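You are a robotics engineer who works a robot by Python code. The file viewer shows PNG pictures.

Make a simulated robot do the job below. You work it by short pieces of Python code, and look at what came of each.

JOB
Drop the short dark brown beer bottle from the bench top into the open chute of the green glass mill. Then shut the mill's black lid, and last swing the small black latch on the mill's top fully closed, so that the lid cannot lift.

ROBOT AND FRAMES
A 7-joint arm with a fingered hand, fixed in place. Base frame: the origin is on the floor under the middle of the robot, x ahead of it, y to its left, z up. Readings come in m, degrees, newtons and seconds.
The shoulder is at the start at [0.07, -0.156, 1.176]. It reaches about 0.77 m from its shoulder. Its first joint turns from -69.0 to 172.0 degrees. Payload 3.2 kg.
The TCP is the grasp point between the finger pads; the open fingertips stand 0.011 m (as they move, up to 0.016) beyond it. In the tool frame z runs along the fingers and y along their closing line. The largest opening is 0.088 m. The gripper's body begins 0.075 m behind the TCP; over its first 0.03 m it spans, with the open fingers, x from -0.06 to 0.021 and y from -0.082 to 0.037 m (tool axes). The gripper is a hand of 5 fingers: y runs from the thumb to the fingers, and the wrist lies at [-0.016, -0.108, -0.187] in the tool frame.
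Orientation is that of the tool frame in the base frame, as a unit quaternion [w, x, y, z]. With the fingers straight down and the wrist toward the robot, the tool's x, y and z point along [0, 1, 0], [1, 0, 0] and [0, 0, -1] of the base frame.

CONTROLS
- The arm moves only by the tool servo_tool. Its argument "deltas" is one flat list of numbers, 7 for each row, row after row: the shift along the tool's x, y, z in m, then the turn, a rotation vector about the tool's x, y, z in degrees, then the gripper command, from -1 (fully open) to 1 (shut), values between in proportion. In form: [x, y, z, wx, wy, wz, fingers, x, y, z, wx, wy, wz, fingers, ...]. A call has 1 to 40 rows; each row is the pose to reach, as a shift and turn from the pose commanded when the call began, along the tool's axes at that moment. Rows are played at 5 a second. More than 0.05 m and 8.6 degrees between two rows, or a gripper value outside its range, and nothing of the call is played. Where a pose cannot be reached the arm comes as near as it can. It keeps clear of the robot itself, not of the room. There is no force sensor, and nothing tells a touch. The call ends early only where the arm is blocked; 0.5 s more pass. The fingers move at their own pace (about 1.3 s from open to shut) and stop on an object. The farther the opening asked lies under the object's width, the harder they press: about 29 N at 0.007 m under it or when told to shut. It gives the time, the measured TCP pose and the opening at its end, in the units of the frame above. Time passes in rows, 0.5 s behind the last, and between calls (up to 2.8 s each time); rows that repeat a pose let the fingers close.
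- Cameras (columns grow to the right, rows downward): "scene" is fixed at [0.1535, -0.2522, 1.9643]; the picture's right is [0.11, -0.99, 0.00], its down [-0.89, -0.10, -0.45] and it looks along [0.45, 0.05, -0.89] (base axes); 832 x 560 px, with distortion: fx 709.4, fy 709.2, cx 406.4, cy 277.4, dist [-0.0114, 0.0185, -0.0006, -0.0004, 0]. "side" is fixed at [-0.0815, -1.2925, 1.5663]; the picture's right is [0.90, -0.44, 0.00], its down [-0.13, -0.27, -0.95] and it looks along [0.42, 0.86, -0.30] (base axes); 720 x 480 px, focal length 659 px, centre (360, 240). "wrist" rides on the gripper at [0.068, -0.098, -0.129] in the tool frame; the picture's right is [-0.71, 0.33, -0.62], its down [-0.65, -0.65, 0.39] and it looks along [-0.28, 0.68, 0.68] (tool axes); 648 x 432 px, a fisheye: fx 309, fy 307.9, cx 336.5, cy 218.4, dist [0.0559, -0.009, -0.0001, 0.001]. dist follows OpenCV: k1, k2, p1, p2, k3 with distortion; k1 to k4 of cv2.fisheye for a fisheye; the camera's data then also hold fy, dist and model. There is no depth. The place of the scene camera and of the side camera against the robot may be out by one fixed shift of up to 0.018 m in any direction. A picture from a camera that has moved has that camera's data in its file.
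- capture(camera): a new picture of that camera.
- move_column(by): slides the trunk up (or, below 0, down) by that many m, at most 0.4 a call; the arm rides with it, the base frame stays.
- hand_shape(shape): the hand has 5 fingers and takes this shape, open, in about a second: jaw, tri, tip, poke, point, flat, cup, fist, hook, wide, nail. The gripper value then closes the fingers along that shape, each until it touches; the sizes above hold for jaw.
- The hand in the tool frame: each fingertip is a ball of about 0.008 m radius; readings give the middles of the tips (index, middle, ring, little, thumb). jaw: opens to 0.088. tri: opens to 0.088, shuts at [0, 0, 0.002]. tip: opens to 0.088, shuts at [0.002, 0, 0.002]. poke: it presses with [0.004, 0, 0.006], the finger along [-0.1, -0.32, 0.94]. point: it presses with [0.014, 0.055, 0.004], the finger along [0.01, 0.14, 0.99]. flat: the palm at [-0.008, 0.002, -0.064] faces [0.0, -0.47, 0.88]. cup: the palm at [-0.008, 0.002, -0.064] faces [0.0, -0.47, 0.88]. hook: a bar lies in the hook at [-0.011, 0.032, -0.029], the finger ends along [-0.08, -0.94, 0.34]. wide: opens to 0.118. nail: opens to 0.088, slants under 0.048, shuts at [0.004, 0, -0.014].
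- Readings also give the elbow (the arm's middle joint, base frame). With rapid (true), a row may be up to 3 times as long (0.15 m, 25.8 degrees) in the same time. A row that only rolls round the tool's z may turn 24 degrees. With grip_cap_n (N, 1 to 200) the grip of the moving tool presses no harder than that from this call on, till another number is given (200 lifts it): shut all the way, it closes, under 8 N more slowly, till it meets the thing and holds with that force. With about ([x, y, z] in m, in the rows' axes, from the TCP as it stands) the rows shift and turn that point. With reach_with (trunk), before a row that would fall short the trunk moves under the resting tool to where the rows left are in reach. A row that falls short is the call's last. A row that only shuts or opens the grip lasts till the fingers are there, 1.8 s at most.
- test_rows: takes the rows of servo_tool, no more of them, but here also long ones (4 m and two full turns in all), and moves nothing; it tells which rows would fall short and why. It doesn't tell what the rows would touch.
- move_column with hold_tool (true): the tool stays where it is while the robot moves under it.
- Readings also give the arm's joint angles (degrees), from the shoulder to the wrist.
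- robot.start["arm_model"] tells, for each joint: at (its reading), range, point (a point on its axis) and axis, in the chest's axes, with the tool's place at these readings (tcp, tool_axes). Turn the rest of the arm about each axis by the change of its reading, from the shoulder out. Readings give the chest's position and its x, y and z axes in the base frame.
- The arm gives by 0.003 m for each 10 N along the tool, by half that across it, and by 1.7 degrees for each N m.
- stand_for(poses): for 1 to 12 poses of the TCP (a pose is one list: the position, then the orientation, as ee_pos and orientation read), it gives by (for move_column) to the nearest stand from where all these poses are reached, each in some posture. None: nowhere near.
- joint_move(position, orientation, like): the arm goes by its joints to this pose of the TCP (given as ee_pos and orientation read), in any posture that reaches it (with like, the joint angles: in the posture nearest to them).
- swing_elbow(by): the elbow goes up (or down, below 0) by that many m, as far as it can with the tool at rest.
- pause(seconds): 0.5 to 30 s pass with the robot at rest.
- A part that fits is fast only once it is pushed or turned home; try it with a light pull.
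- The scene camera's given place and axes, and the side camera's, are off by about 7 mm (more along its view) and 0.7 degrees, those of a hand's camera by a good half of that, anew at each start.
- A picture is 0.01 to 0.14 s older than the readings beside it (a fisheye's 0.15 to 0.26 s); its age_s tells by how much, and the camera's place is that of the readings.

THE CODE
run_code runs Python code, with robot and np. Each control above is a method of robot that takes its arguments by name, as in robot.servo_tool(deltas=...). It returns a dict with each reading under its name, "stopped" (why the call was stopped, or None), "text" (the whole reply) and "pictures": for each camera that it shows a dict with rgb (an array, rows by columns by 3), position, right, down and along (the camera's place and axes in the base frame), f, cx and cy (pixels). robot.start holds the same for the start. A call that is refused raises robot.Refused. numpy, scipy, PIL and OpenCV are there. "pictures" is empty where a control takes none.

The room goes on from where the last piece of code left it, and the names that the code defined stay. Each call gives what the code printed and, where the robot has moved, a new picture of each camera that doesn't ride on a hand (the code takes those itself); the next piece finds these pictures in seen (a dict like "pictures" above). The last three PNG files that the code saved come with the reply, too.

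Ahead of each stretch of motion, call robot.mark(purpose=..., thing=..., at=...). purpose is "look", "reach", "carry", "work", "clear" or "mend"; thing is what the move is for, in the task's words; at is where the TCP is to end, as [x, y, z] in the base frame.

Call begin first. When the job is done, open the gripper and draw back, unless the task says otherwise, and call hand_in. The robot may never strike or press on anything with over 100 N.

Request:
begin()

```text
The code runs in /workdir/runs/start0.
t: 0.0
ee_pos: [0.312, 0.1104, 1.4272]
orientation: [0.0, 0.707, 0.707, 0.001]
finger_gap: 0.088
shape: jaw
fingertips: [[0.0089, 0.0496, -0.0012], [-0.0102, 0.0525, 0.0029], [-0.0276, 0.0507, -0.0009], [-0.0455, 0.0473, -0.0194], [0.0002, -0.0519, 0.0022]]
joint angles: [160.0, -1.1, 95.4, 50.4, 114.2, 113.6, -121.8]
elbow: [0.152, -0.123, 1.4085]
trunk travel left (down, up): [-0.801, 0.039]
chest position: [0.0002, 0.0001, 1.1757]
chest axes: [[1.0, 0.0, -0.0001], [0.0, 1.0, 0.0003], [0.0001, -0.0003, 1.0]]
at 0 s; pictures: scene, side
```

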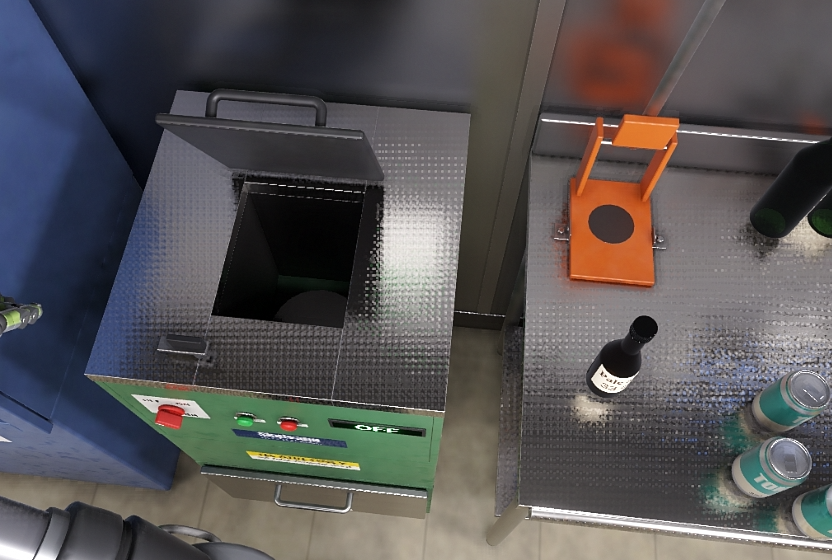

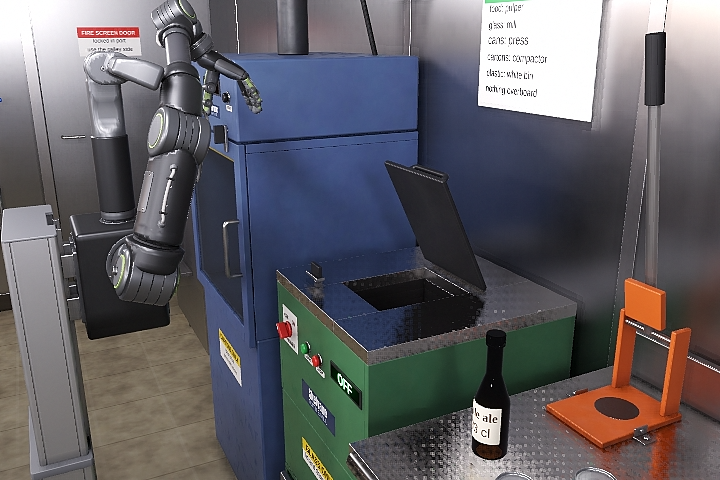

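```python
import json, os
print(os.getcwd())
for k,v in robot.start.items():
    if k not in ('pictures','text'): print(k, v)
for k,p in robot.start['pictures'].items():
    print(k, {a:(b if a!='rgb' else b.shape) for a,b in p.items()})
print([m for m in dir(robot) if not m.startswith('_')])
from PIL import Image
def crop(img, box, s, name):
    im=Image.fromarray(img).crop(box); im=im.resize((im.width*s, im.height*s), Image.LANCZOS); im.save(name)
P=robot.start['pictures']
crop(P['scene']['rgb'],(70,70,490,440),3,'a.png')
crop(P['side']['rgb'],(260,140,600,480),3,'b.png')
w=robot.capture(camera='wrist')
print(w['text'])
Image.fromarray(w['pictures']['wrist']['rgb']).save('c.png')
```

```text
/workdir/runs/start0
stopped None
t 0.0
ee_pos [0.312, 0.1104, 1.4272]
orientation [0.0, 0.707, 0.707, 0.001]
finger_gap 0.088
shape jaw
fingertips [[0.0089, 0.0496, -0.0012], [-0.0102, 0.0525, 0.0029], [-0.0276, 0.0507, -0.0009], [-0.0455, 0.0473, -0.0194], [0.0002, -0.0519, 0.0022]]
joint angles [160.0, -1.1, 95.4, 50.4, 114.2, 113.6, -121.8]
elbow [0.152, -0.123, 1.4085]
trunk travel left (down, up) [-0.801, 0.039]
chest position [0.0002, 0.0001, 1.1757]
chest axes [[1.0, 0.0, -0.0001], [0.0, 1.0, 0.0003], [0.0001, -0.0003, 1.0]]
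arm_model {'at': [160.01, -1.08, 95.41, 50.35, 114.21, 113.58, -121.76], 'range': [[-66.0, 170.0], [-23.0, 147.0], [-147.0, 147.0], [2.0, 144.0], [-164.0, 164.0], [-115.0, 115.0], [-172.0, 172.0]], 'point': [[0.0699, -0.0897, 0.0003], [0.0699, -0.1553, 0.0003], [0.0953, -0.1539, 0.0704], [0.1521, -0.1226, 0.2342], [0.1752, -0.0647, 0.3134], [0.2051, 0.0955, 0.439], [0.2382, 0.0955, 0.3951]], 'axis': [[0.0, -1.0, 0.0003], [0.9398, -0.0001, -0.3418], [0.3417, 0.0191, 0.9396], [-0.935, -0.0941, 0.342], [0.1449, 0.7786, 0.6105], [-0.6787, 0.5272, -0.5113], [0.6019, 0.0005, -0.7986]], 'slides': [False, False, False, False, False, False, False], 'tcp': [0.3128, 0.1118, 0.2522], 'tool_axes': [[0.0005, 1.0, 0.001], [1.0, -0.0005, 0.0001], [0.0001, 0.001, -1.0]]}
scene {'position': array([ 0.1535, -0.2522,  1.9643]), 'right': array([ 0.1076, -0.9942,  0.    ]), 'down': array([-0.888 , -0.0961, -0.4497]), 'along': array([ 0.4471,  0.0484, -0.8932]), 'f': 709.4, 'cx': 406.4, 'cy': 277.4, 'fy': 709.2, 'dist': array([-0.0114,  0.0185, -0.0006, -0.0004,  0.    ]), 'model': 'radial', 'age_s': 0.035, 'rgb': (560, 832, 3)}
wrist {'position': array([0.2155, 0.1786, 1.5565]), 'right': array([ 0.3317, -0.7085,  0.6229]), 'down': array([-0.6552, -0.6481, -0.3883]), 'along': array([ 0.6789, -0.2794, -0.6791]), 'f': 309.0, 'cx': 336.5, 'cy': 218.4, 'fy': 307.9, 'dist': array([ 0.0559, -0.009 , -0.0001,  0.001 ]), 'model': 'fisheye', 'age_s': 0.202, 'rgb': (432, 648, 3)}
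side {'position': array([-0.0815, -1.2925,  1.5663]), 'right': array([ 0.8989, -0.4381,  0.    ]), 'down': array([-0.1325, -0.2719, -0.9532]), 'along': array([ 0.4176,  0.8568, -0.3024]), 'f': 659.4, 'cx': 360.0, 'cy': 240.0, 'age_s': 0.036, 'rgb': (480, 720, 3)}
['Refused', 'start']
taken
at 0 s; pictures: a.png, b.png, c.png
```

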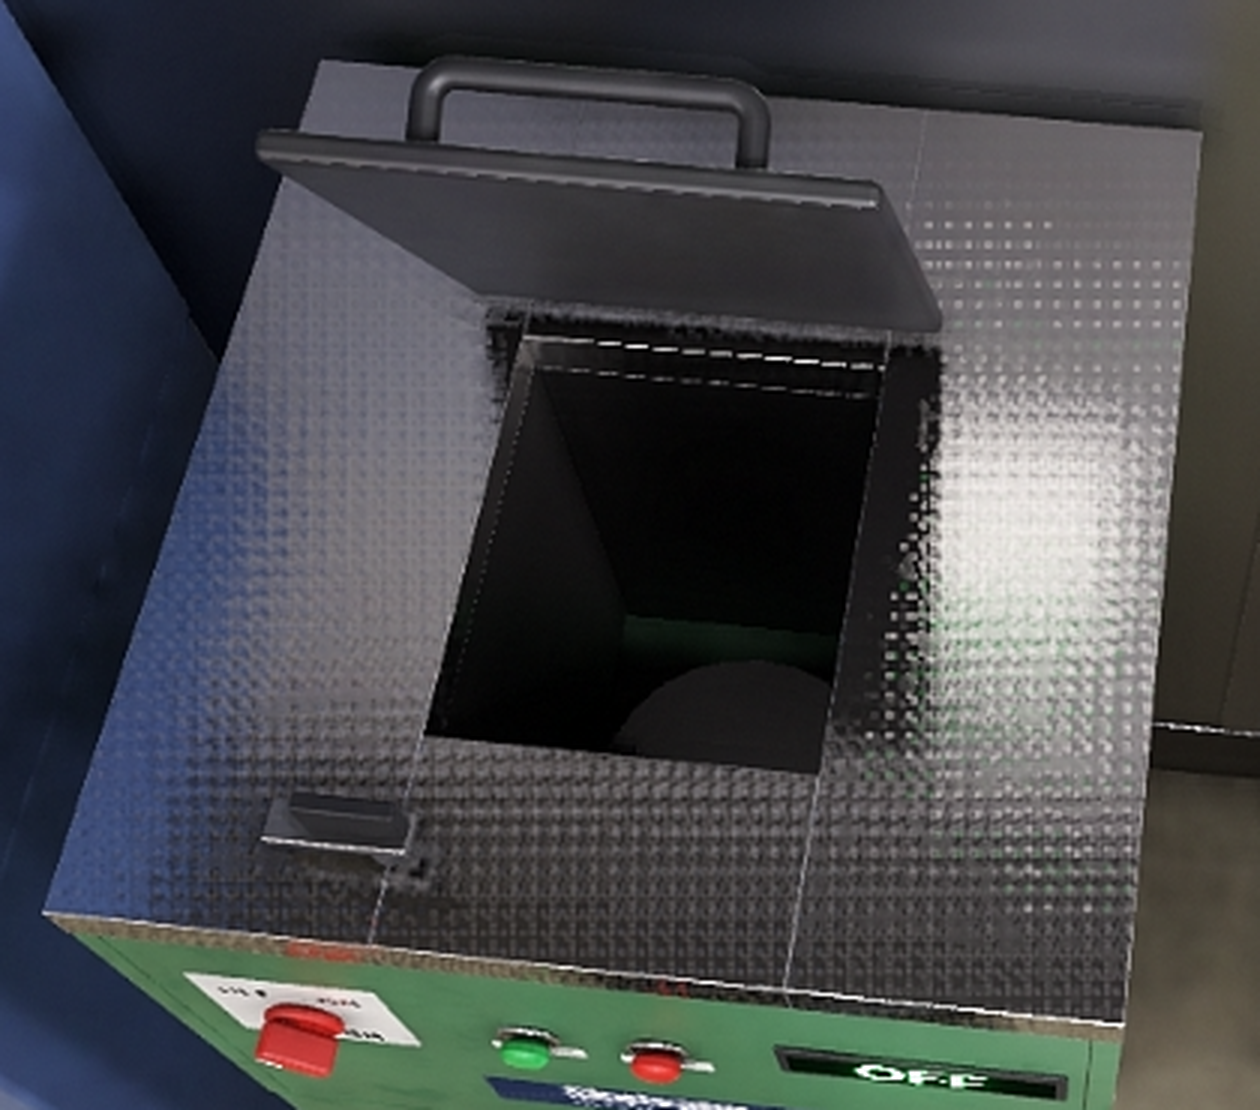

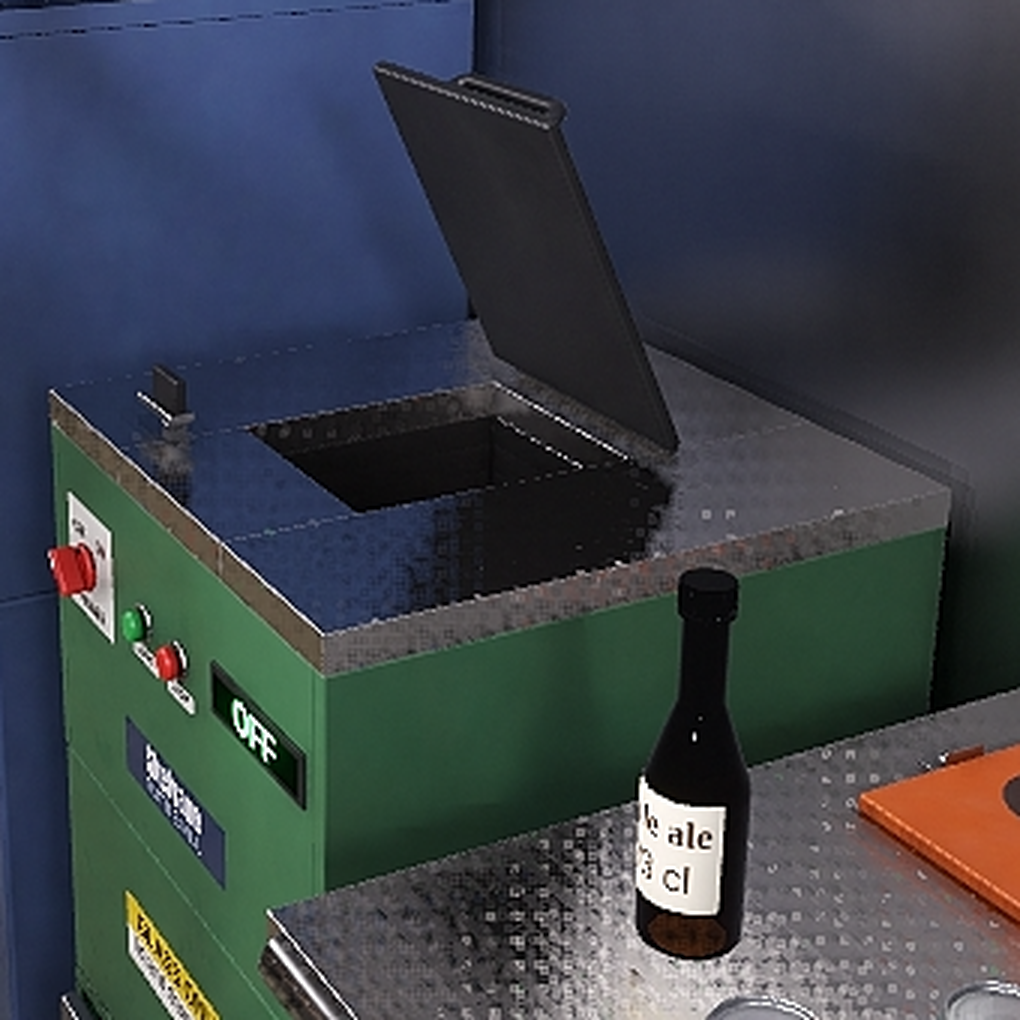

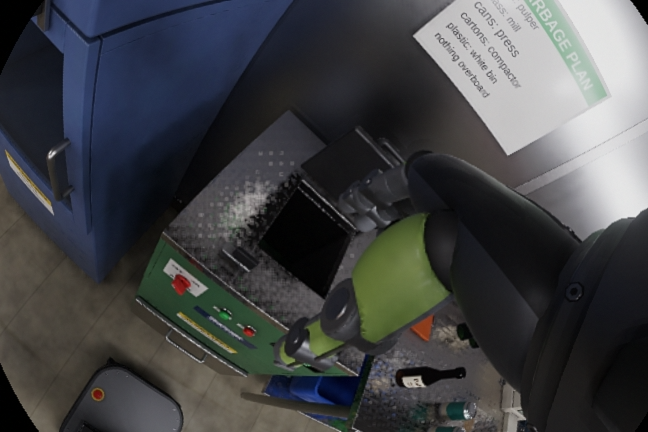

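```python
import cv2
from scipy.spatial.transform import Rotation as R
def ray(p,uv):
    u,v=uv
    K=np.array([[p['f'],0,p['cx']],[0,p.get('fy',p['f']),p['cy']],[0,0,1.]])
    pt=np.array([[[u,v]]],float)
    if p.get('model')=='fisheye':
        x,y=cv2.fisheye.undistortPoints(pt,K,np.array(p['dist'],float))[0,0]
    elif 'dist' in p:
        x,y=cv2.undistortPoints(pt,K,np.array(p['dist'],float))[0,0]
    else:
        x,y=(u-p['cx'])/p['f'],(v-p['cy'])/p['f']
    d=x*np.array(p['right'])+y*np.array(p['down'])+np.array(p['along'])
    return np.array(p['position'],float), d/np.linalg.norm(d)
def proj(p,X):
    X=np.atleast_2d(np.array(X,float))-p['position']
    c=np.stack([X@p['right'],X@p['down'],X@p['along']],1)
    K=np.array([[p['f'],0,p['cx']],[0,p.get('fy',p['f']),p['cy']],[0,0,1.]])
    if p.get('model')=='fisheye':
        r=np.hypot(c[:,0],c[:,1]); th=np.arctan2(r,c[:,2]); k=p['dist']
        td=th*(1+k[0]*th**2+k[1]*th**4+k[2]*th**6+k[3]*th**8)
        s=td/np.maximum(r,1e-9)
        return np.stack([K[0,0]*c[:,0]*s+K[0,2],K[1,1]*c[:,1]*s+K[1,2]],1)
    return cv2.projectPoints(c.reshape(-1,1,3),np.zeros(3),np.zeros(3),K,np.array(p.get('dist',np.zeros(5)),float))[0][:,0]
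def tri(obs):
    A=np.zeros((3,3));b=np.zeros(3);rs=[]
    for p,uv in obs:
        o,d=ray(p,uv);M=np.eye(3)-np.outer(d,d);A+=M;b+=M@o;rs.append((o,M))
    X=np.linalg.solve(A,b)
    return X,[float(np.linalg.norm(M@(X-o))) for o,M in rs]
def onz(p,uv,z):
    o,d=ray(p,uv);return o+d*(z-o[2])/d[2]
np.set_printoptions(precision=4,suppress=True)
S0,D0,W0=P['scene'],P['side'],w['pictures']['wrist']
def a2(u,v):return (70+(u+.5)/3-.5,70+(v+.5)/3-.5)
def b2(u,v):return (260+(u+.5)/3-.5,140+(v+.5)/3-.5)
pts={'top FL':(a2(45,912),b2(50,391)),'top FR':(a2(1124,1024),b2(325,636)),'top BR':(a2(1202,131),b2(950,490)),
'ch FL':(a2(427,735),b2(247,428)),'ch BL':(a2(526,337),b2(497,384)),'ch BR':(a2(886,368),b2(632,463)),
'lid TL':(a2(258,148),b2(376,68)),'lid TR':(a2(878,203),b2(552,128)),'lid BR':(a2(940,328),b2(675,450)),
'bottle top':((645,327),b2(708,578)),'bench FL':((521,505),b2(270,910))}
for k,(a,b) in pts.items(): print(k,*tri([(S0,a),(D0,b)]))
crop(S0['rgb'],(145,320,225,380),12,'a.png')
crop(D0['rgb'],(295,250,340,295),18,'b.png')
crop(S0['rgb'],(560,170,832,430),4,'c.png')
```

```text
top FL [0.4361 0.255  0.9721] [0.0058261764092907625, 0.005826176409290784]
top FR [ 0.4365 -0.274   0.9802] [0.004241390499907186, 0.00424139049990716]
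top BR [ 0.9656 -0.2728  0.9854] [0.007798888157795849, 0.007798888157796068]
ch FL [0.5478 0.0891 0.9769] [0.004965339446092259, 0.004965339446092569]
ch BL [0.7886 0.0896 0.978 ] [0.006222116779661478, 0.006222116779661694]
ch BR [ 0.7895 -0.1118  0.9781] [0.0064048173887297786, 0.006404817388729843]
lid TL [0.6842 0.1228 1.2606] [0.0073718483729973945, 0.007371848372997287]
lid TR [ 0.6844 -0.1379  1.2622] [0.005620524402259, 0.005620524402259202]
lid BR [ 0.8077 -0.1403  0.9959] [0.005665749552244958, 0.0056657495522445655]
bottle top [ 0.5401 -0.5222  1.1065] [0.0038947610803836967, 0.003894761080383802]
bench FL [ 0.3367 -0.4004  0.8848] [0.003098954613377893, 0.003098954613377798]
at 0 s; pictures: a.png, b.png, c.png
```

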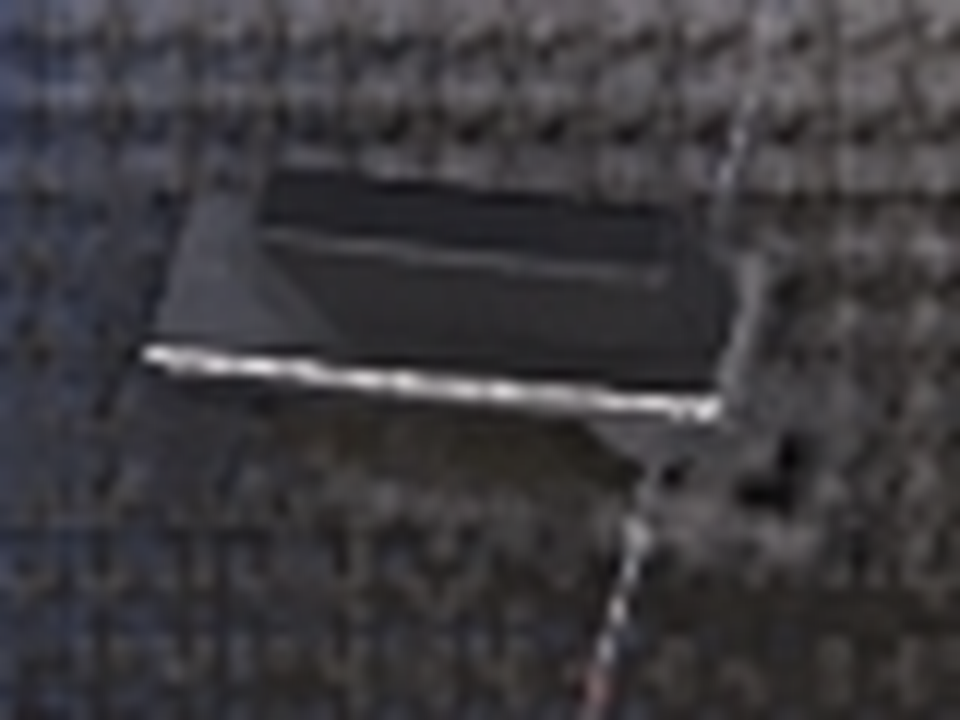

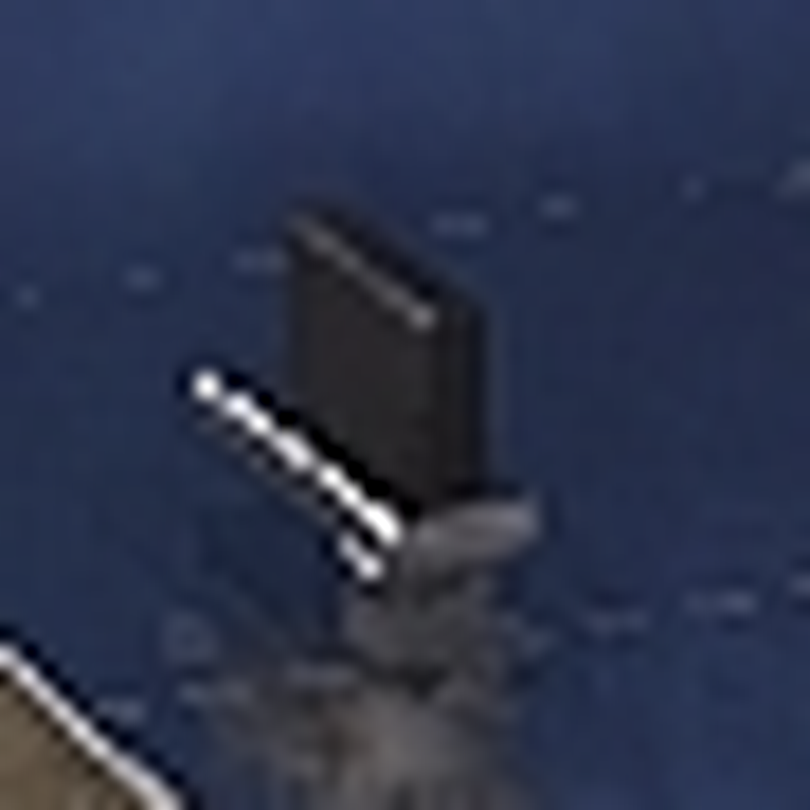

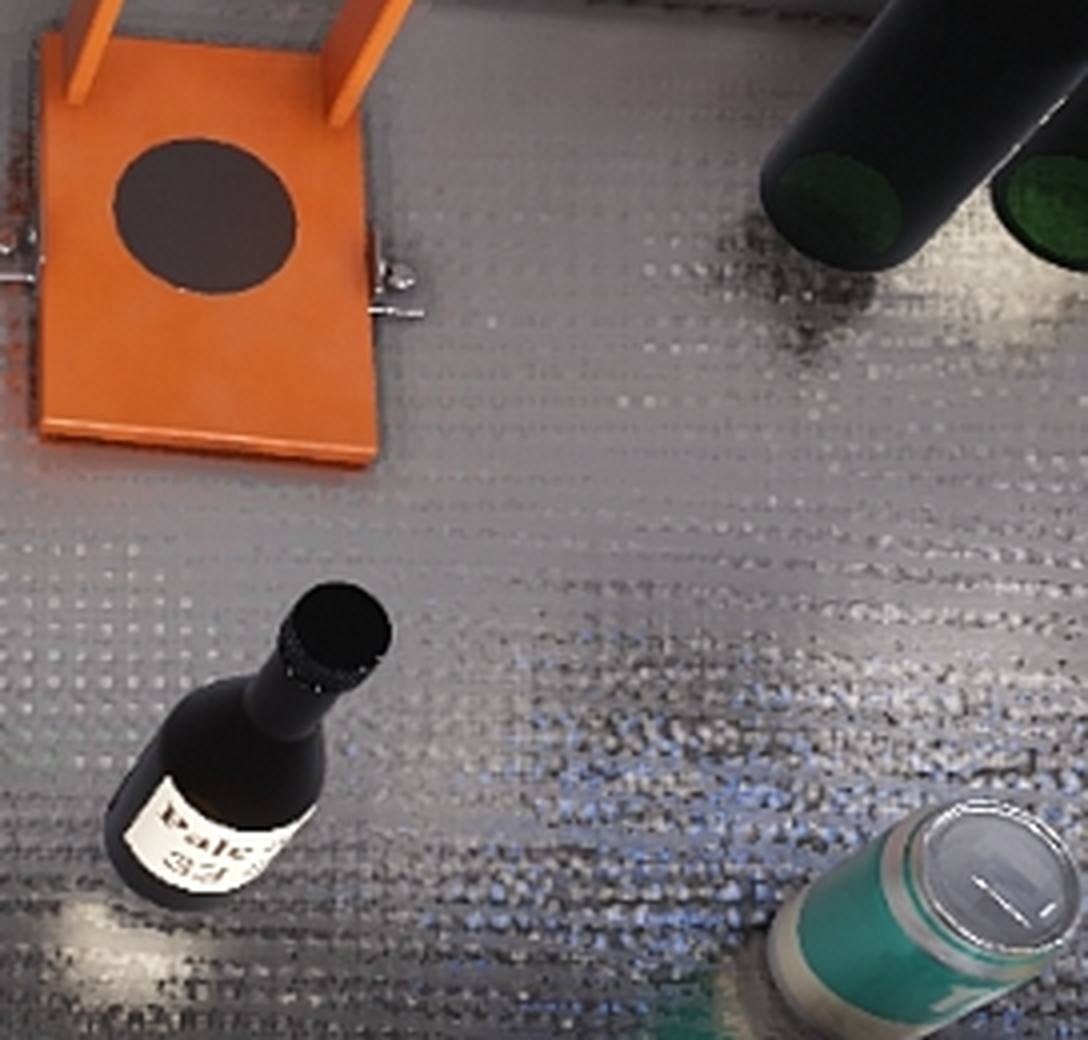

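```python
crop(W0['rgb'],(150,95,420,365),4,'a.png')
crop(W0['rgb'],(330,300,530,432),6,'b.png')
crop(D0['rgb'],(130,0,300,150),6,'c.png')
def pose(r): 
    q=r['orientation']; return np.array(r['ee_pos']), R.from_quat([q[1],q[2],q[3],q[0]])
p0,R0=pose(robot.start)
tips=p0+R0.apply(robot.start['fingertips'])
print(tips); print(proj(S0,tips)); print(proj(D0,tips)); print(proj(W0,tips))
```

```text
[[0.3616 0.1193 1.4285]
 [0.3645 0.1002 1.4244]
 [0.3627 0.0828 1.4281]
 [0.3593 0.0649 1.4466]
 [0.2601 0.1106 1.4249]]
[[-10.5961 301.8357]
 [ 15.3162 303.0065]
 [ 32.5845 305.1368]
 [ 41.8897 301.6657]
 [-46.1407 423.5897]]
[[258.9064  97.1284]
 [263.0072  99.7823]
 [264.6633  98.7509]
 [265.3968  90.6135]
 [213.8086 101.2329]]
[[352.845  206.8974]
 [369.2942 224.8769]
 [389.0791 240.4874]
 [424.7423 251.0076]
 [296.7549 355.9337]]
at 0 s; pictures: a.png, b.png, c.png
```

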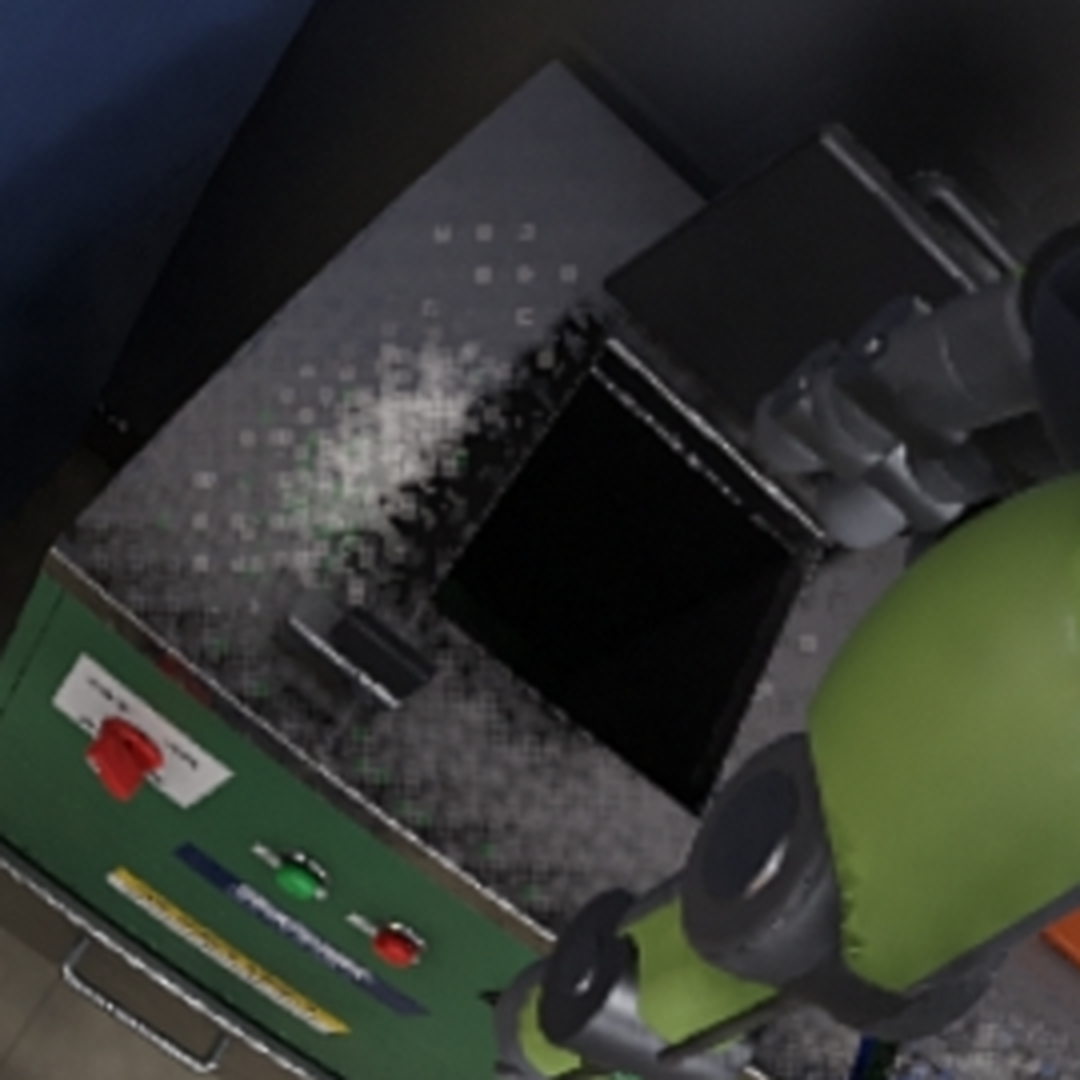

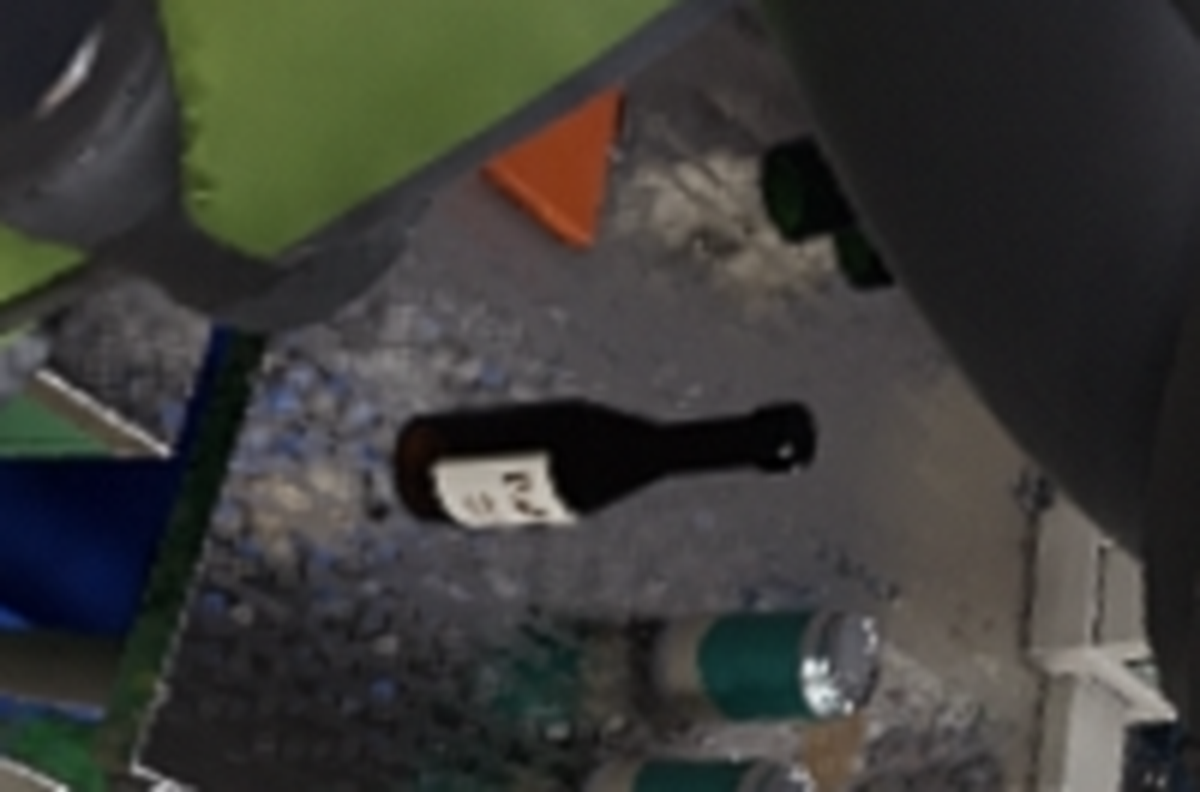

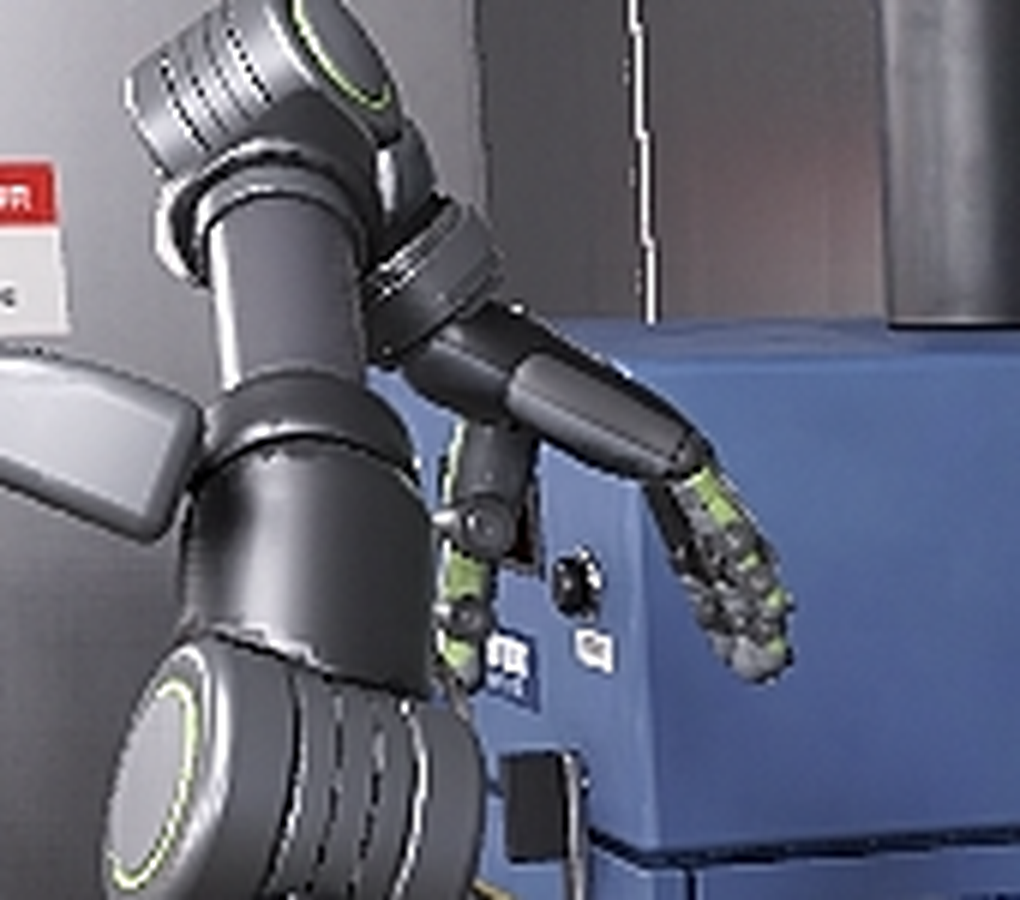

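```python
crop(S0['rgb'],(0,280,70,350),14,'a.png')
crop(D0['rgb'],(190,70,280,125),12,'b.png')
crop(D0['rgb'],(440,260,720,480),4,'c.png')
```

```text
at 0 s; pictures: a.png, b.png, c.png
```

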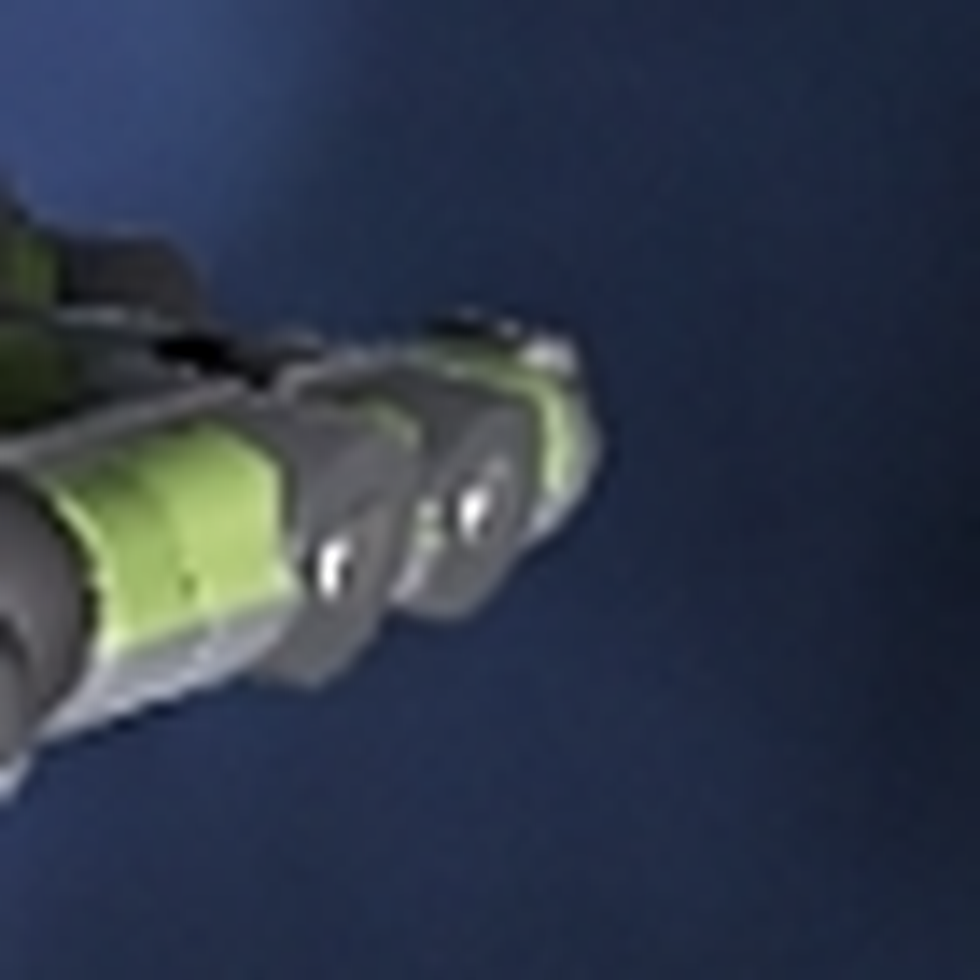

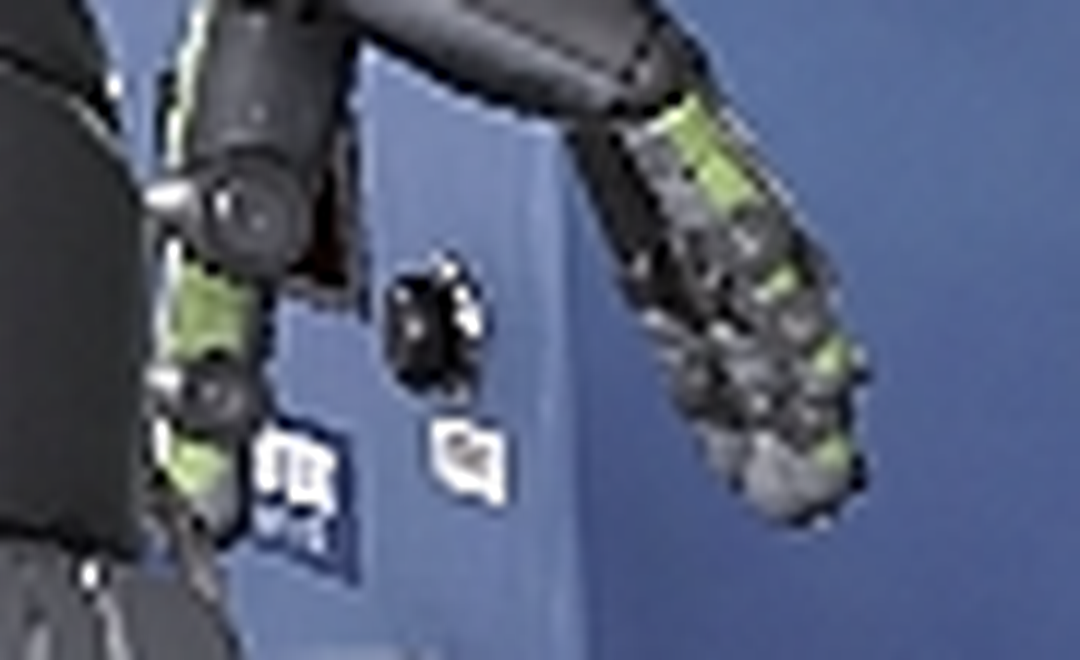

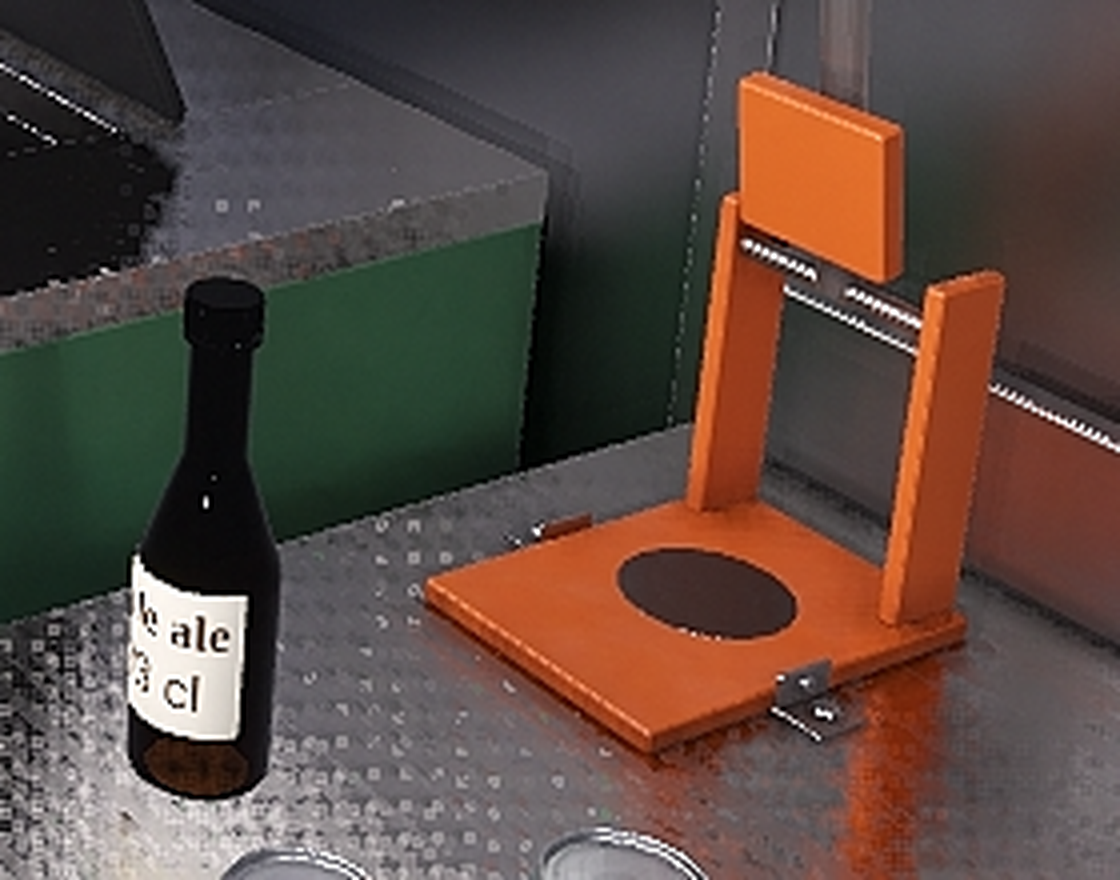

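```python
from scipy.optimize import least_squares
def cc(o,s): return lambda u,v:(o[0]+(u+.5)/s-.5,o[1]+(v+.5)/s-.5)
wa=cc((150,95),4); wb=cc((330,300),6); sl=cc((145,320),12); dl=cc((295,250),18); so=cc((560,170),4); do=cc((440,260),4); df=cc((190,70),12); sf=cc((0,280),14)
OBS={
'top FL':{'S':a2(45,912),'D':b2(50,391),'W0':wa(52,548)},
'top FR':{'S':a2(1124,1024),'D':b2(325,636),'W0':wb(168,455)},
'top BR':{'S':a2(1202,131),'D':b2(950,490)},
'top BL':{'S':a2(322,60),'W0':wa(556,60)},
'ch FL':{'S':a2(427,735),'D':b2(247,428),'W0':wa(435,600)},
'ch BL':{'S':a2(526,337),'D':b2(497,384),'W0':wa(612,340)},
'ch BR':{'S':a2(886,368),'D':b2(632,463),'W0':wa(824,543)},
'ch FR':{'S':a2(819,773),'W0':wa(700,815)},
'lid TL':{'S':a2(258,148),'D':b2(376,68),'W0':wa(824,137)},
'lid TR':{'S':a2(878,203),'D':b2(552,128)},
'lid BR':{'S':a2(940,328),'D':b2(675,450)},
'lid BL':{'S':a2(478,293),'D':b2(494,355),'W0':wa(605,286)},
'bottle top':{'S':so(341,626),'D':do(225,294),'W0':wb(800,436)},
'bench FL':{'S':(521,505),'D':b2(270,910),'W0':wb(135,768)},
'green':{'S':a2(523,1052),'D':b2(132,625),'W0':wa(297,880)},
'red':{'S':a2(655,1066),'D':b2(167,662),'W0':wa(393,948)},
'bar FL':{'S':sl(148,352),'D':dl(203,383),'W0':wa(290,618)},
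'bar FR':{'S':sl(720,408),'D':dl(395,532),'W0':wa(397,705)},
'fin FL':{'S':sl(258,232),'D':dl(295,220)},
'fin FR':{'S':sl(665,275),'D':dl(430,320)},
'or FL':{'S':so(42,420),'D':do(427,582),'W0':wb(487,168)},
'or FR':{'S':so(375,455),'D':do(650,738),'W0':wb(588,238)},
'or disc':{'S':so(205,216),'D':do(707,593)},
}
CAM={'S':S0,'D':D0,'W0':W0}
FIX=[('D',tips[4],df(205,495),1.5),('D',tips[1],df(790,480),1.5),('S',tips[3],sf(490,470),3.0),('W0',tips[1],wa(860,505),4.0)]
Wtool={'W0':R0}
def adj(p,dp,dr):
    q=dict(p);r=R.from_rotvec(dr);q['position']=np.array(p['position'])+dp
    for k in('right','down','along'):q[k]=r.apply(p[k])
    return q
def cams(x):
    out={'S':adj(S0,x[0:3]+x[3:6],x[6:9]),'D':adj(D0,x[0:3]+x[9:12],x[12:15])}
    for k,r in Wtool.items(): out[k]=adj(CAM[k],r.apply(x[15:18]),r.apply(x[18:21]))
    return out
def fit():
    names=list(OBS)
    X0=np.array([tri([(CAM[c],uv) for c,uv in OBS[n].items()])[0] for n in names])
    def res(x):
        C=cams(x);X=dict(zip(names,x[21:].reshape(-1,3)));r=[]
        for n in names:
            for c,uv in OBS[n].items(): r+=list((proj(C[c],X[n])[0]-uv)/0.7)
        for c,Xf,uv,s in FIX: r+=list((proj(C[c],Xf)[0]-uv)/s)
        r+=list(x[0:3]/0.008)+list(x[3:6]/0.005)+list(x[6:9]/0.008)+list(x[9:12]/0.005)+list(x[12:15]/0.008)+list(x[15:18]/0.003)+list(x[18:21]/0.005)
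        zs=np.array([X[n][2] for n in names if n.startswith(('top','ch '))]); r+=list((zs-zs.mean())/0.001)
        return np.array(r)
    s=least_squares(res,np.r_[np.zeros(21),X0.ravel()],loss='soft_l1',x_scale=0.01)
    return s,dict(zip(names,s.x[21:].reshape(-1,3)))
s,X=fit(); C=cams(s.x); xc=s.x[:21]
print(s.cost,s.x[:21].reshape(-1,3))
cov=np.linalg.inv(s.jac.T@s.jac); sd=np.sqrt(np.diag(cov))[21:].reshape(-1,3)
for i,n in enumerate(X): print(n,X[n],sd[i],{c:np.round(proj(C[c],X[n])[0]-uv,1).tolist() for c,uv in OBS[n].items()})
for c,Xf,uv,_ in FIX: print(c,proj(C[c],Xf)[0]-uv)
```

```text
30.99848592675088 [[ 0.0044 -0.0073  0.0054]
 [ 0.0028 -0.0031 -0.    ]
 [ 0.0064  0.0002 -0.0002]
 [-0.001   0.0005  0.0019]
 [ 0.0089 -0.0015 -0.0077]
 [-0.0021  0.0002 -0.0001]
 [ 0.0005 -0.0023 -0.0019]]
top FL [0.444  0.2415 0.997 ] [0.0025 0.0035 0.0039] {'S': [-0.2, 0.1], 'D': [0.2, -0.2], 'W0': [0.2, 0.1]}
top FR [ 0.4439 -0.2795  0.9972] [0.0027 0.0033 0.0038] {'S': [0.1, 0.2], 'D': [-0.1, -0.1], 'W0': [0.1, -0.6]}
top BR [ 0.9751 -0.2793  0.9976] [0.0059 0.0042 0.004 ] {'S': [-0.4, 0.4], 'D': [0.8, 0.2]}
top BL [0.9764 0.2419 0.9972] [0.0062 0.0045 0.0039] {'S': [0.0, 0.0], 'W0': [0.0, -0.1]}
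ch FL [0.5558 0.0793 0.9976] [0.0031 0.0031 0.0039] {'S': [0.1, -0.7], 'D': [-0.1, 0.2], 'W0': [-1.1, 0.6]}
ch BL [0.7956 0.0804 0.9972] [0.0045 0.0035 0.0039] {'S': [-0.1, -0.3], 'D': [-0.3, 0.2], 'W0': [0.1, 0.4]}
ch BR [ 0.795  -0.1204  0.9969] [0.0044 0.0034 0.0039] {'S': [0.4, 0.3], 'D': [-0.3, -0.5], 'W0': [0.1, -1.0]}
ch FR [ 0.5557 -0.1184  0.9972] [0.0031 0.003  0.0039] {'S': [-0.1, -0.4], 'W0': [-0.2, 0.9]}
lid TL [0.6898 0.1088 1.2804] [0.0035 0.0027 0.0027] {'S': [0.3, 0.5], 'D': [0.2, -0.3], 'W0': [-0.1, -1.0]}
lid TR [ 0.691  -0.1473  1.2779] [0.0034 0.003  0.003 ] {'S': [0.1, -0.2], 'D': [-0.4, 0.2]}
lid BR [ 0.8146 -0.1478  1.0122] [0.0046 0.0035 0.0044] {'S': [0.1, -0.3], 'D': [-0.4, 0.2]}
lid BL [0.8102 0.1073 1.0136] [0.0047 0.0036 0.0043] {'S': [-0.4, -0.1], 'D': [0.2, 0.1], 'W0': [0.2, 0.7]}
bottle top [ 0.5488 -0.5269  1.1176] [0.0034 0.0043 0.0036] {'S': [0.1, -0.0], 'D': [0.1, -0.1], 'W0': [-0.3, 0.1]}
bench FL [ 0.345  -0.4032  0.8993] [0.003  0.004  0.0045] {'S': [-0.3, -0.2], 'D': [-0.1, 0.3], 'W0': [0.7, 0.3]}
green [0.4325 0.0319 0.8693] [0.0028 0.0031 0.0047] {'S': [0.0, 0.3], 'D': [0.1, -0.1], 'W0': [0.1, -0.3]}
red [ 0.4328 -0.0384  0.869 ] [0.0028 0.0031 0.0047] {'S': [-0.1, 0.2], 'D': [0.0, 0.1], 'W0': [0.3, -0.2]}
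bar FL [0.4837 0.1359 1.0227] [0.0027 0.003  0.0041] {'S': [0.5, 0.1], 'D': [-0.1, -0.4], 'W0': [-0.4, -0.2]}
bar FR [0.4843 0.068  1.0217] [0.0026 0.0028 0.0039] {'S': [-0.4, 0.0], 'D': [0.2, 0.3], 'W0': [0.4, 0.2]}
fin FL [0.4902 0.116  1.0505] [0.0027 0.0031 0.004 ] {'S': [-0.0, 0.0], 'D': [0.0, -0.0]}
fin FR [0.4895 0.0672 1.0517] [0.0027 0.0029 0.0039] {'S': [-0.0, 0.0], 'D': [0.1, -0.0]}
or FL [ 0.7241 -0.4718  0.9096] [0.0046 0.0045 0.0051] {'S': [0.6, 0.5], 'D': [0.1, -0.4], 'W0': [-6.0, -6.0]}
or FR [ 0.7252 -0.6094  0.9067] [0.0048 0.005  0.005 ] {'S': [-0.2, -0.4], 'D': [-0.1, 0.2], 'W0': [0.2, 1.3]}
or disc [ 0.8315 -0.5405  0.9108] [0.0052 0.0048 0.0051] {'S': [0.0, -0.0], 'D': [-0.0, 0.0]}
D [0.0865 0.2074]
D [ 0.3935 -0.2309]
S [ 0.0836 -0.5061]
W0 [2.3227 2.4028]
at 0 s; pictures: none, as the robot has not moved
```

```python
crop(S0['rgb'],(145,75,395,195),5,'a.png')
crop(D0['rgb'],(375,150,465,200),14,'b.png')
crop(W0['rgb'],(345,115,415,185),14,'c.png')
def onx(p,uv,x):
    o,d=ray(p,uv);return o+d*(x-o[0])/d[0]
def ony(p,uv,y):
    o,d=ray(p,uv);return o+d*(y-o[1])/d[1]
print('chute depth', onx(C['S'],a2(625,615),0.795), onx(C['S'],a2(625,640),0.795), ony(C['S'],a2(625,615),0.08))
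# bottle profile from side picture
B=X['bottle top']
def prof(l,r):
    o,_=ray(C['D'],do(*l)); n=B-o; n[2]=0; n/=np.linalg.norm(n)
    ps=[]
    for uv in (l,r):
        o,d=ray(C['D'],do(*uv)); ps.append(o+d*((B-o)@n)/(d@n))
    return (ps[0]+ps[1])/2, np.linalg.norm(ps[0]-ps[1])
for l,r in [((184,298),(266,298)),((184,335),(264,335)),((190,360),(254,360)),((186,450),(249,450)),((138,560),(281,560)),((128,760),(266,765))]: print(prof(l,r))
AM=robot.start['arm_model']
AT=np.array(AM['at']);PT=np.array(AM['point']);AX=np.array(AM['axis']);AX/=np.linalg.norm(AX,axis=1)[:,None];RNG=np.array(AM['range'])
T0=np.array(AM['tcp']);RT0=R.from_matrix(np.array(AM['tool_axes']).T)
def fk(q,chest=np.array([0,0,1.1757])):
    Rm=np.eye(3);t=np.zeros(3);js=[]
    for i in range(7):
        js.append(Rm@PT[i]+t+chest)
        Ri=R.from_rotvec(AX[i]*np.radians(q[i]-AT[i])).as_matrix()
        t=Rm@(PT[i]-Ri@PT[i])+t;Rm=Rm@Ri
    return Rm@T0+t+chest,R.from_matrix(Rm)*RT0,np.array(js)
print(fk(AT)[0],fk(AT)[2])
print(np.linalg.norm(PT[3]-PT[1]),np.linalg.norm(PT[5]-PT[3]), RT0.inv().apply(PT[5]-T0),RT0.inv().apply(PT[6]-T0),RT0.inv().apply(AX[6]))
for j4 in (2,10,20,30,50,90,144):
    q=AT.copy();q[3]=j4;js=fk(q)[2];print(j4,np.linalg.norm(js[5]-js[1]))
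```

```text
chute depth [0.795  0.0824 0.6593] [0.795  0.0893 0.6188] [0.7906 0.08   0.6684]
(array([ 0.5488, -0.5269,  1.1156]), np.float64(0.03238730096705711))
(array([ 0.5492, -0.5272,  1.0993]), np.float64(0.03174494488130676))
(array([ 0.5491, -0.5271,  1.0882]), np.float64(0.02548246443039604))
(array([ 0.5495, -0.5274,  1.0475]), np.float64(0.025385062292493345))
(array([ 0.5491, -0.5271,  0.9964]), np.float64(0.0585124423767177))
(array([ 0.5492, -0.5272,  0.8987]), np.float64(0.05793501736483802))
[0.3128 0.1118 1.4279] [[ 0.0699 -0.0897  1.176 ]
 [ 0.0699 -0.1553  1.176 ]
 [ 0.0953 -0.1539  1.2461]
 [ 0.1521 -0.1226  1.4099]
 [ 0.1752 -0.0647  1.4891]
 [ 0.2051  0.0955  1.6147]
 [ 0.2382  0.0955  1.5708]]
0.25007067001149896 0.30384148827966206 [-0.0162 -0.1077 -0.1868] [-0.0162 -0.0746 -0.1429] [0.     0.6018 0.7986]
2 0.5519224363704733
10 0.5538472953539666
20 0.552494863159225
30 0.5469777209543611
50 0.5236546027823147
90 0.4310823392207398
144 0.22957128226428472
at 0 s; pictures: a.png, b.png, c.png
```

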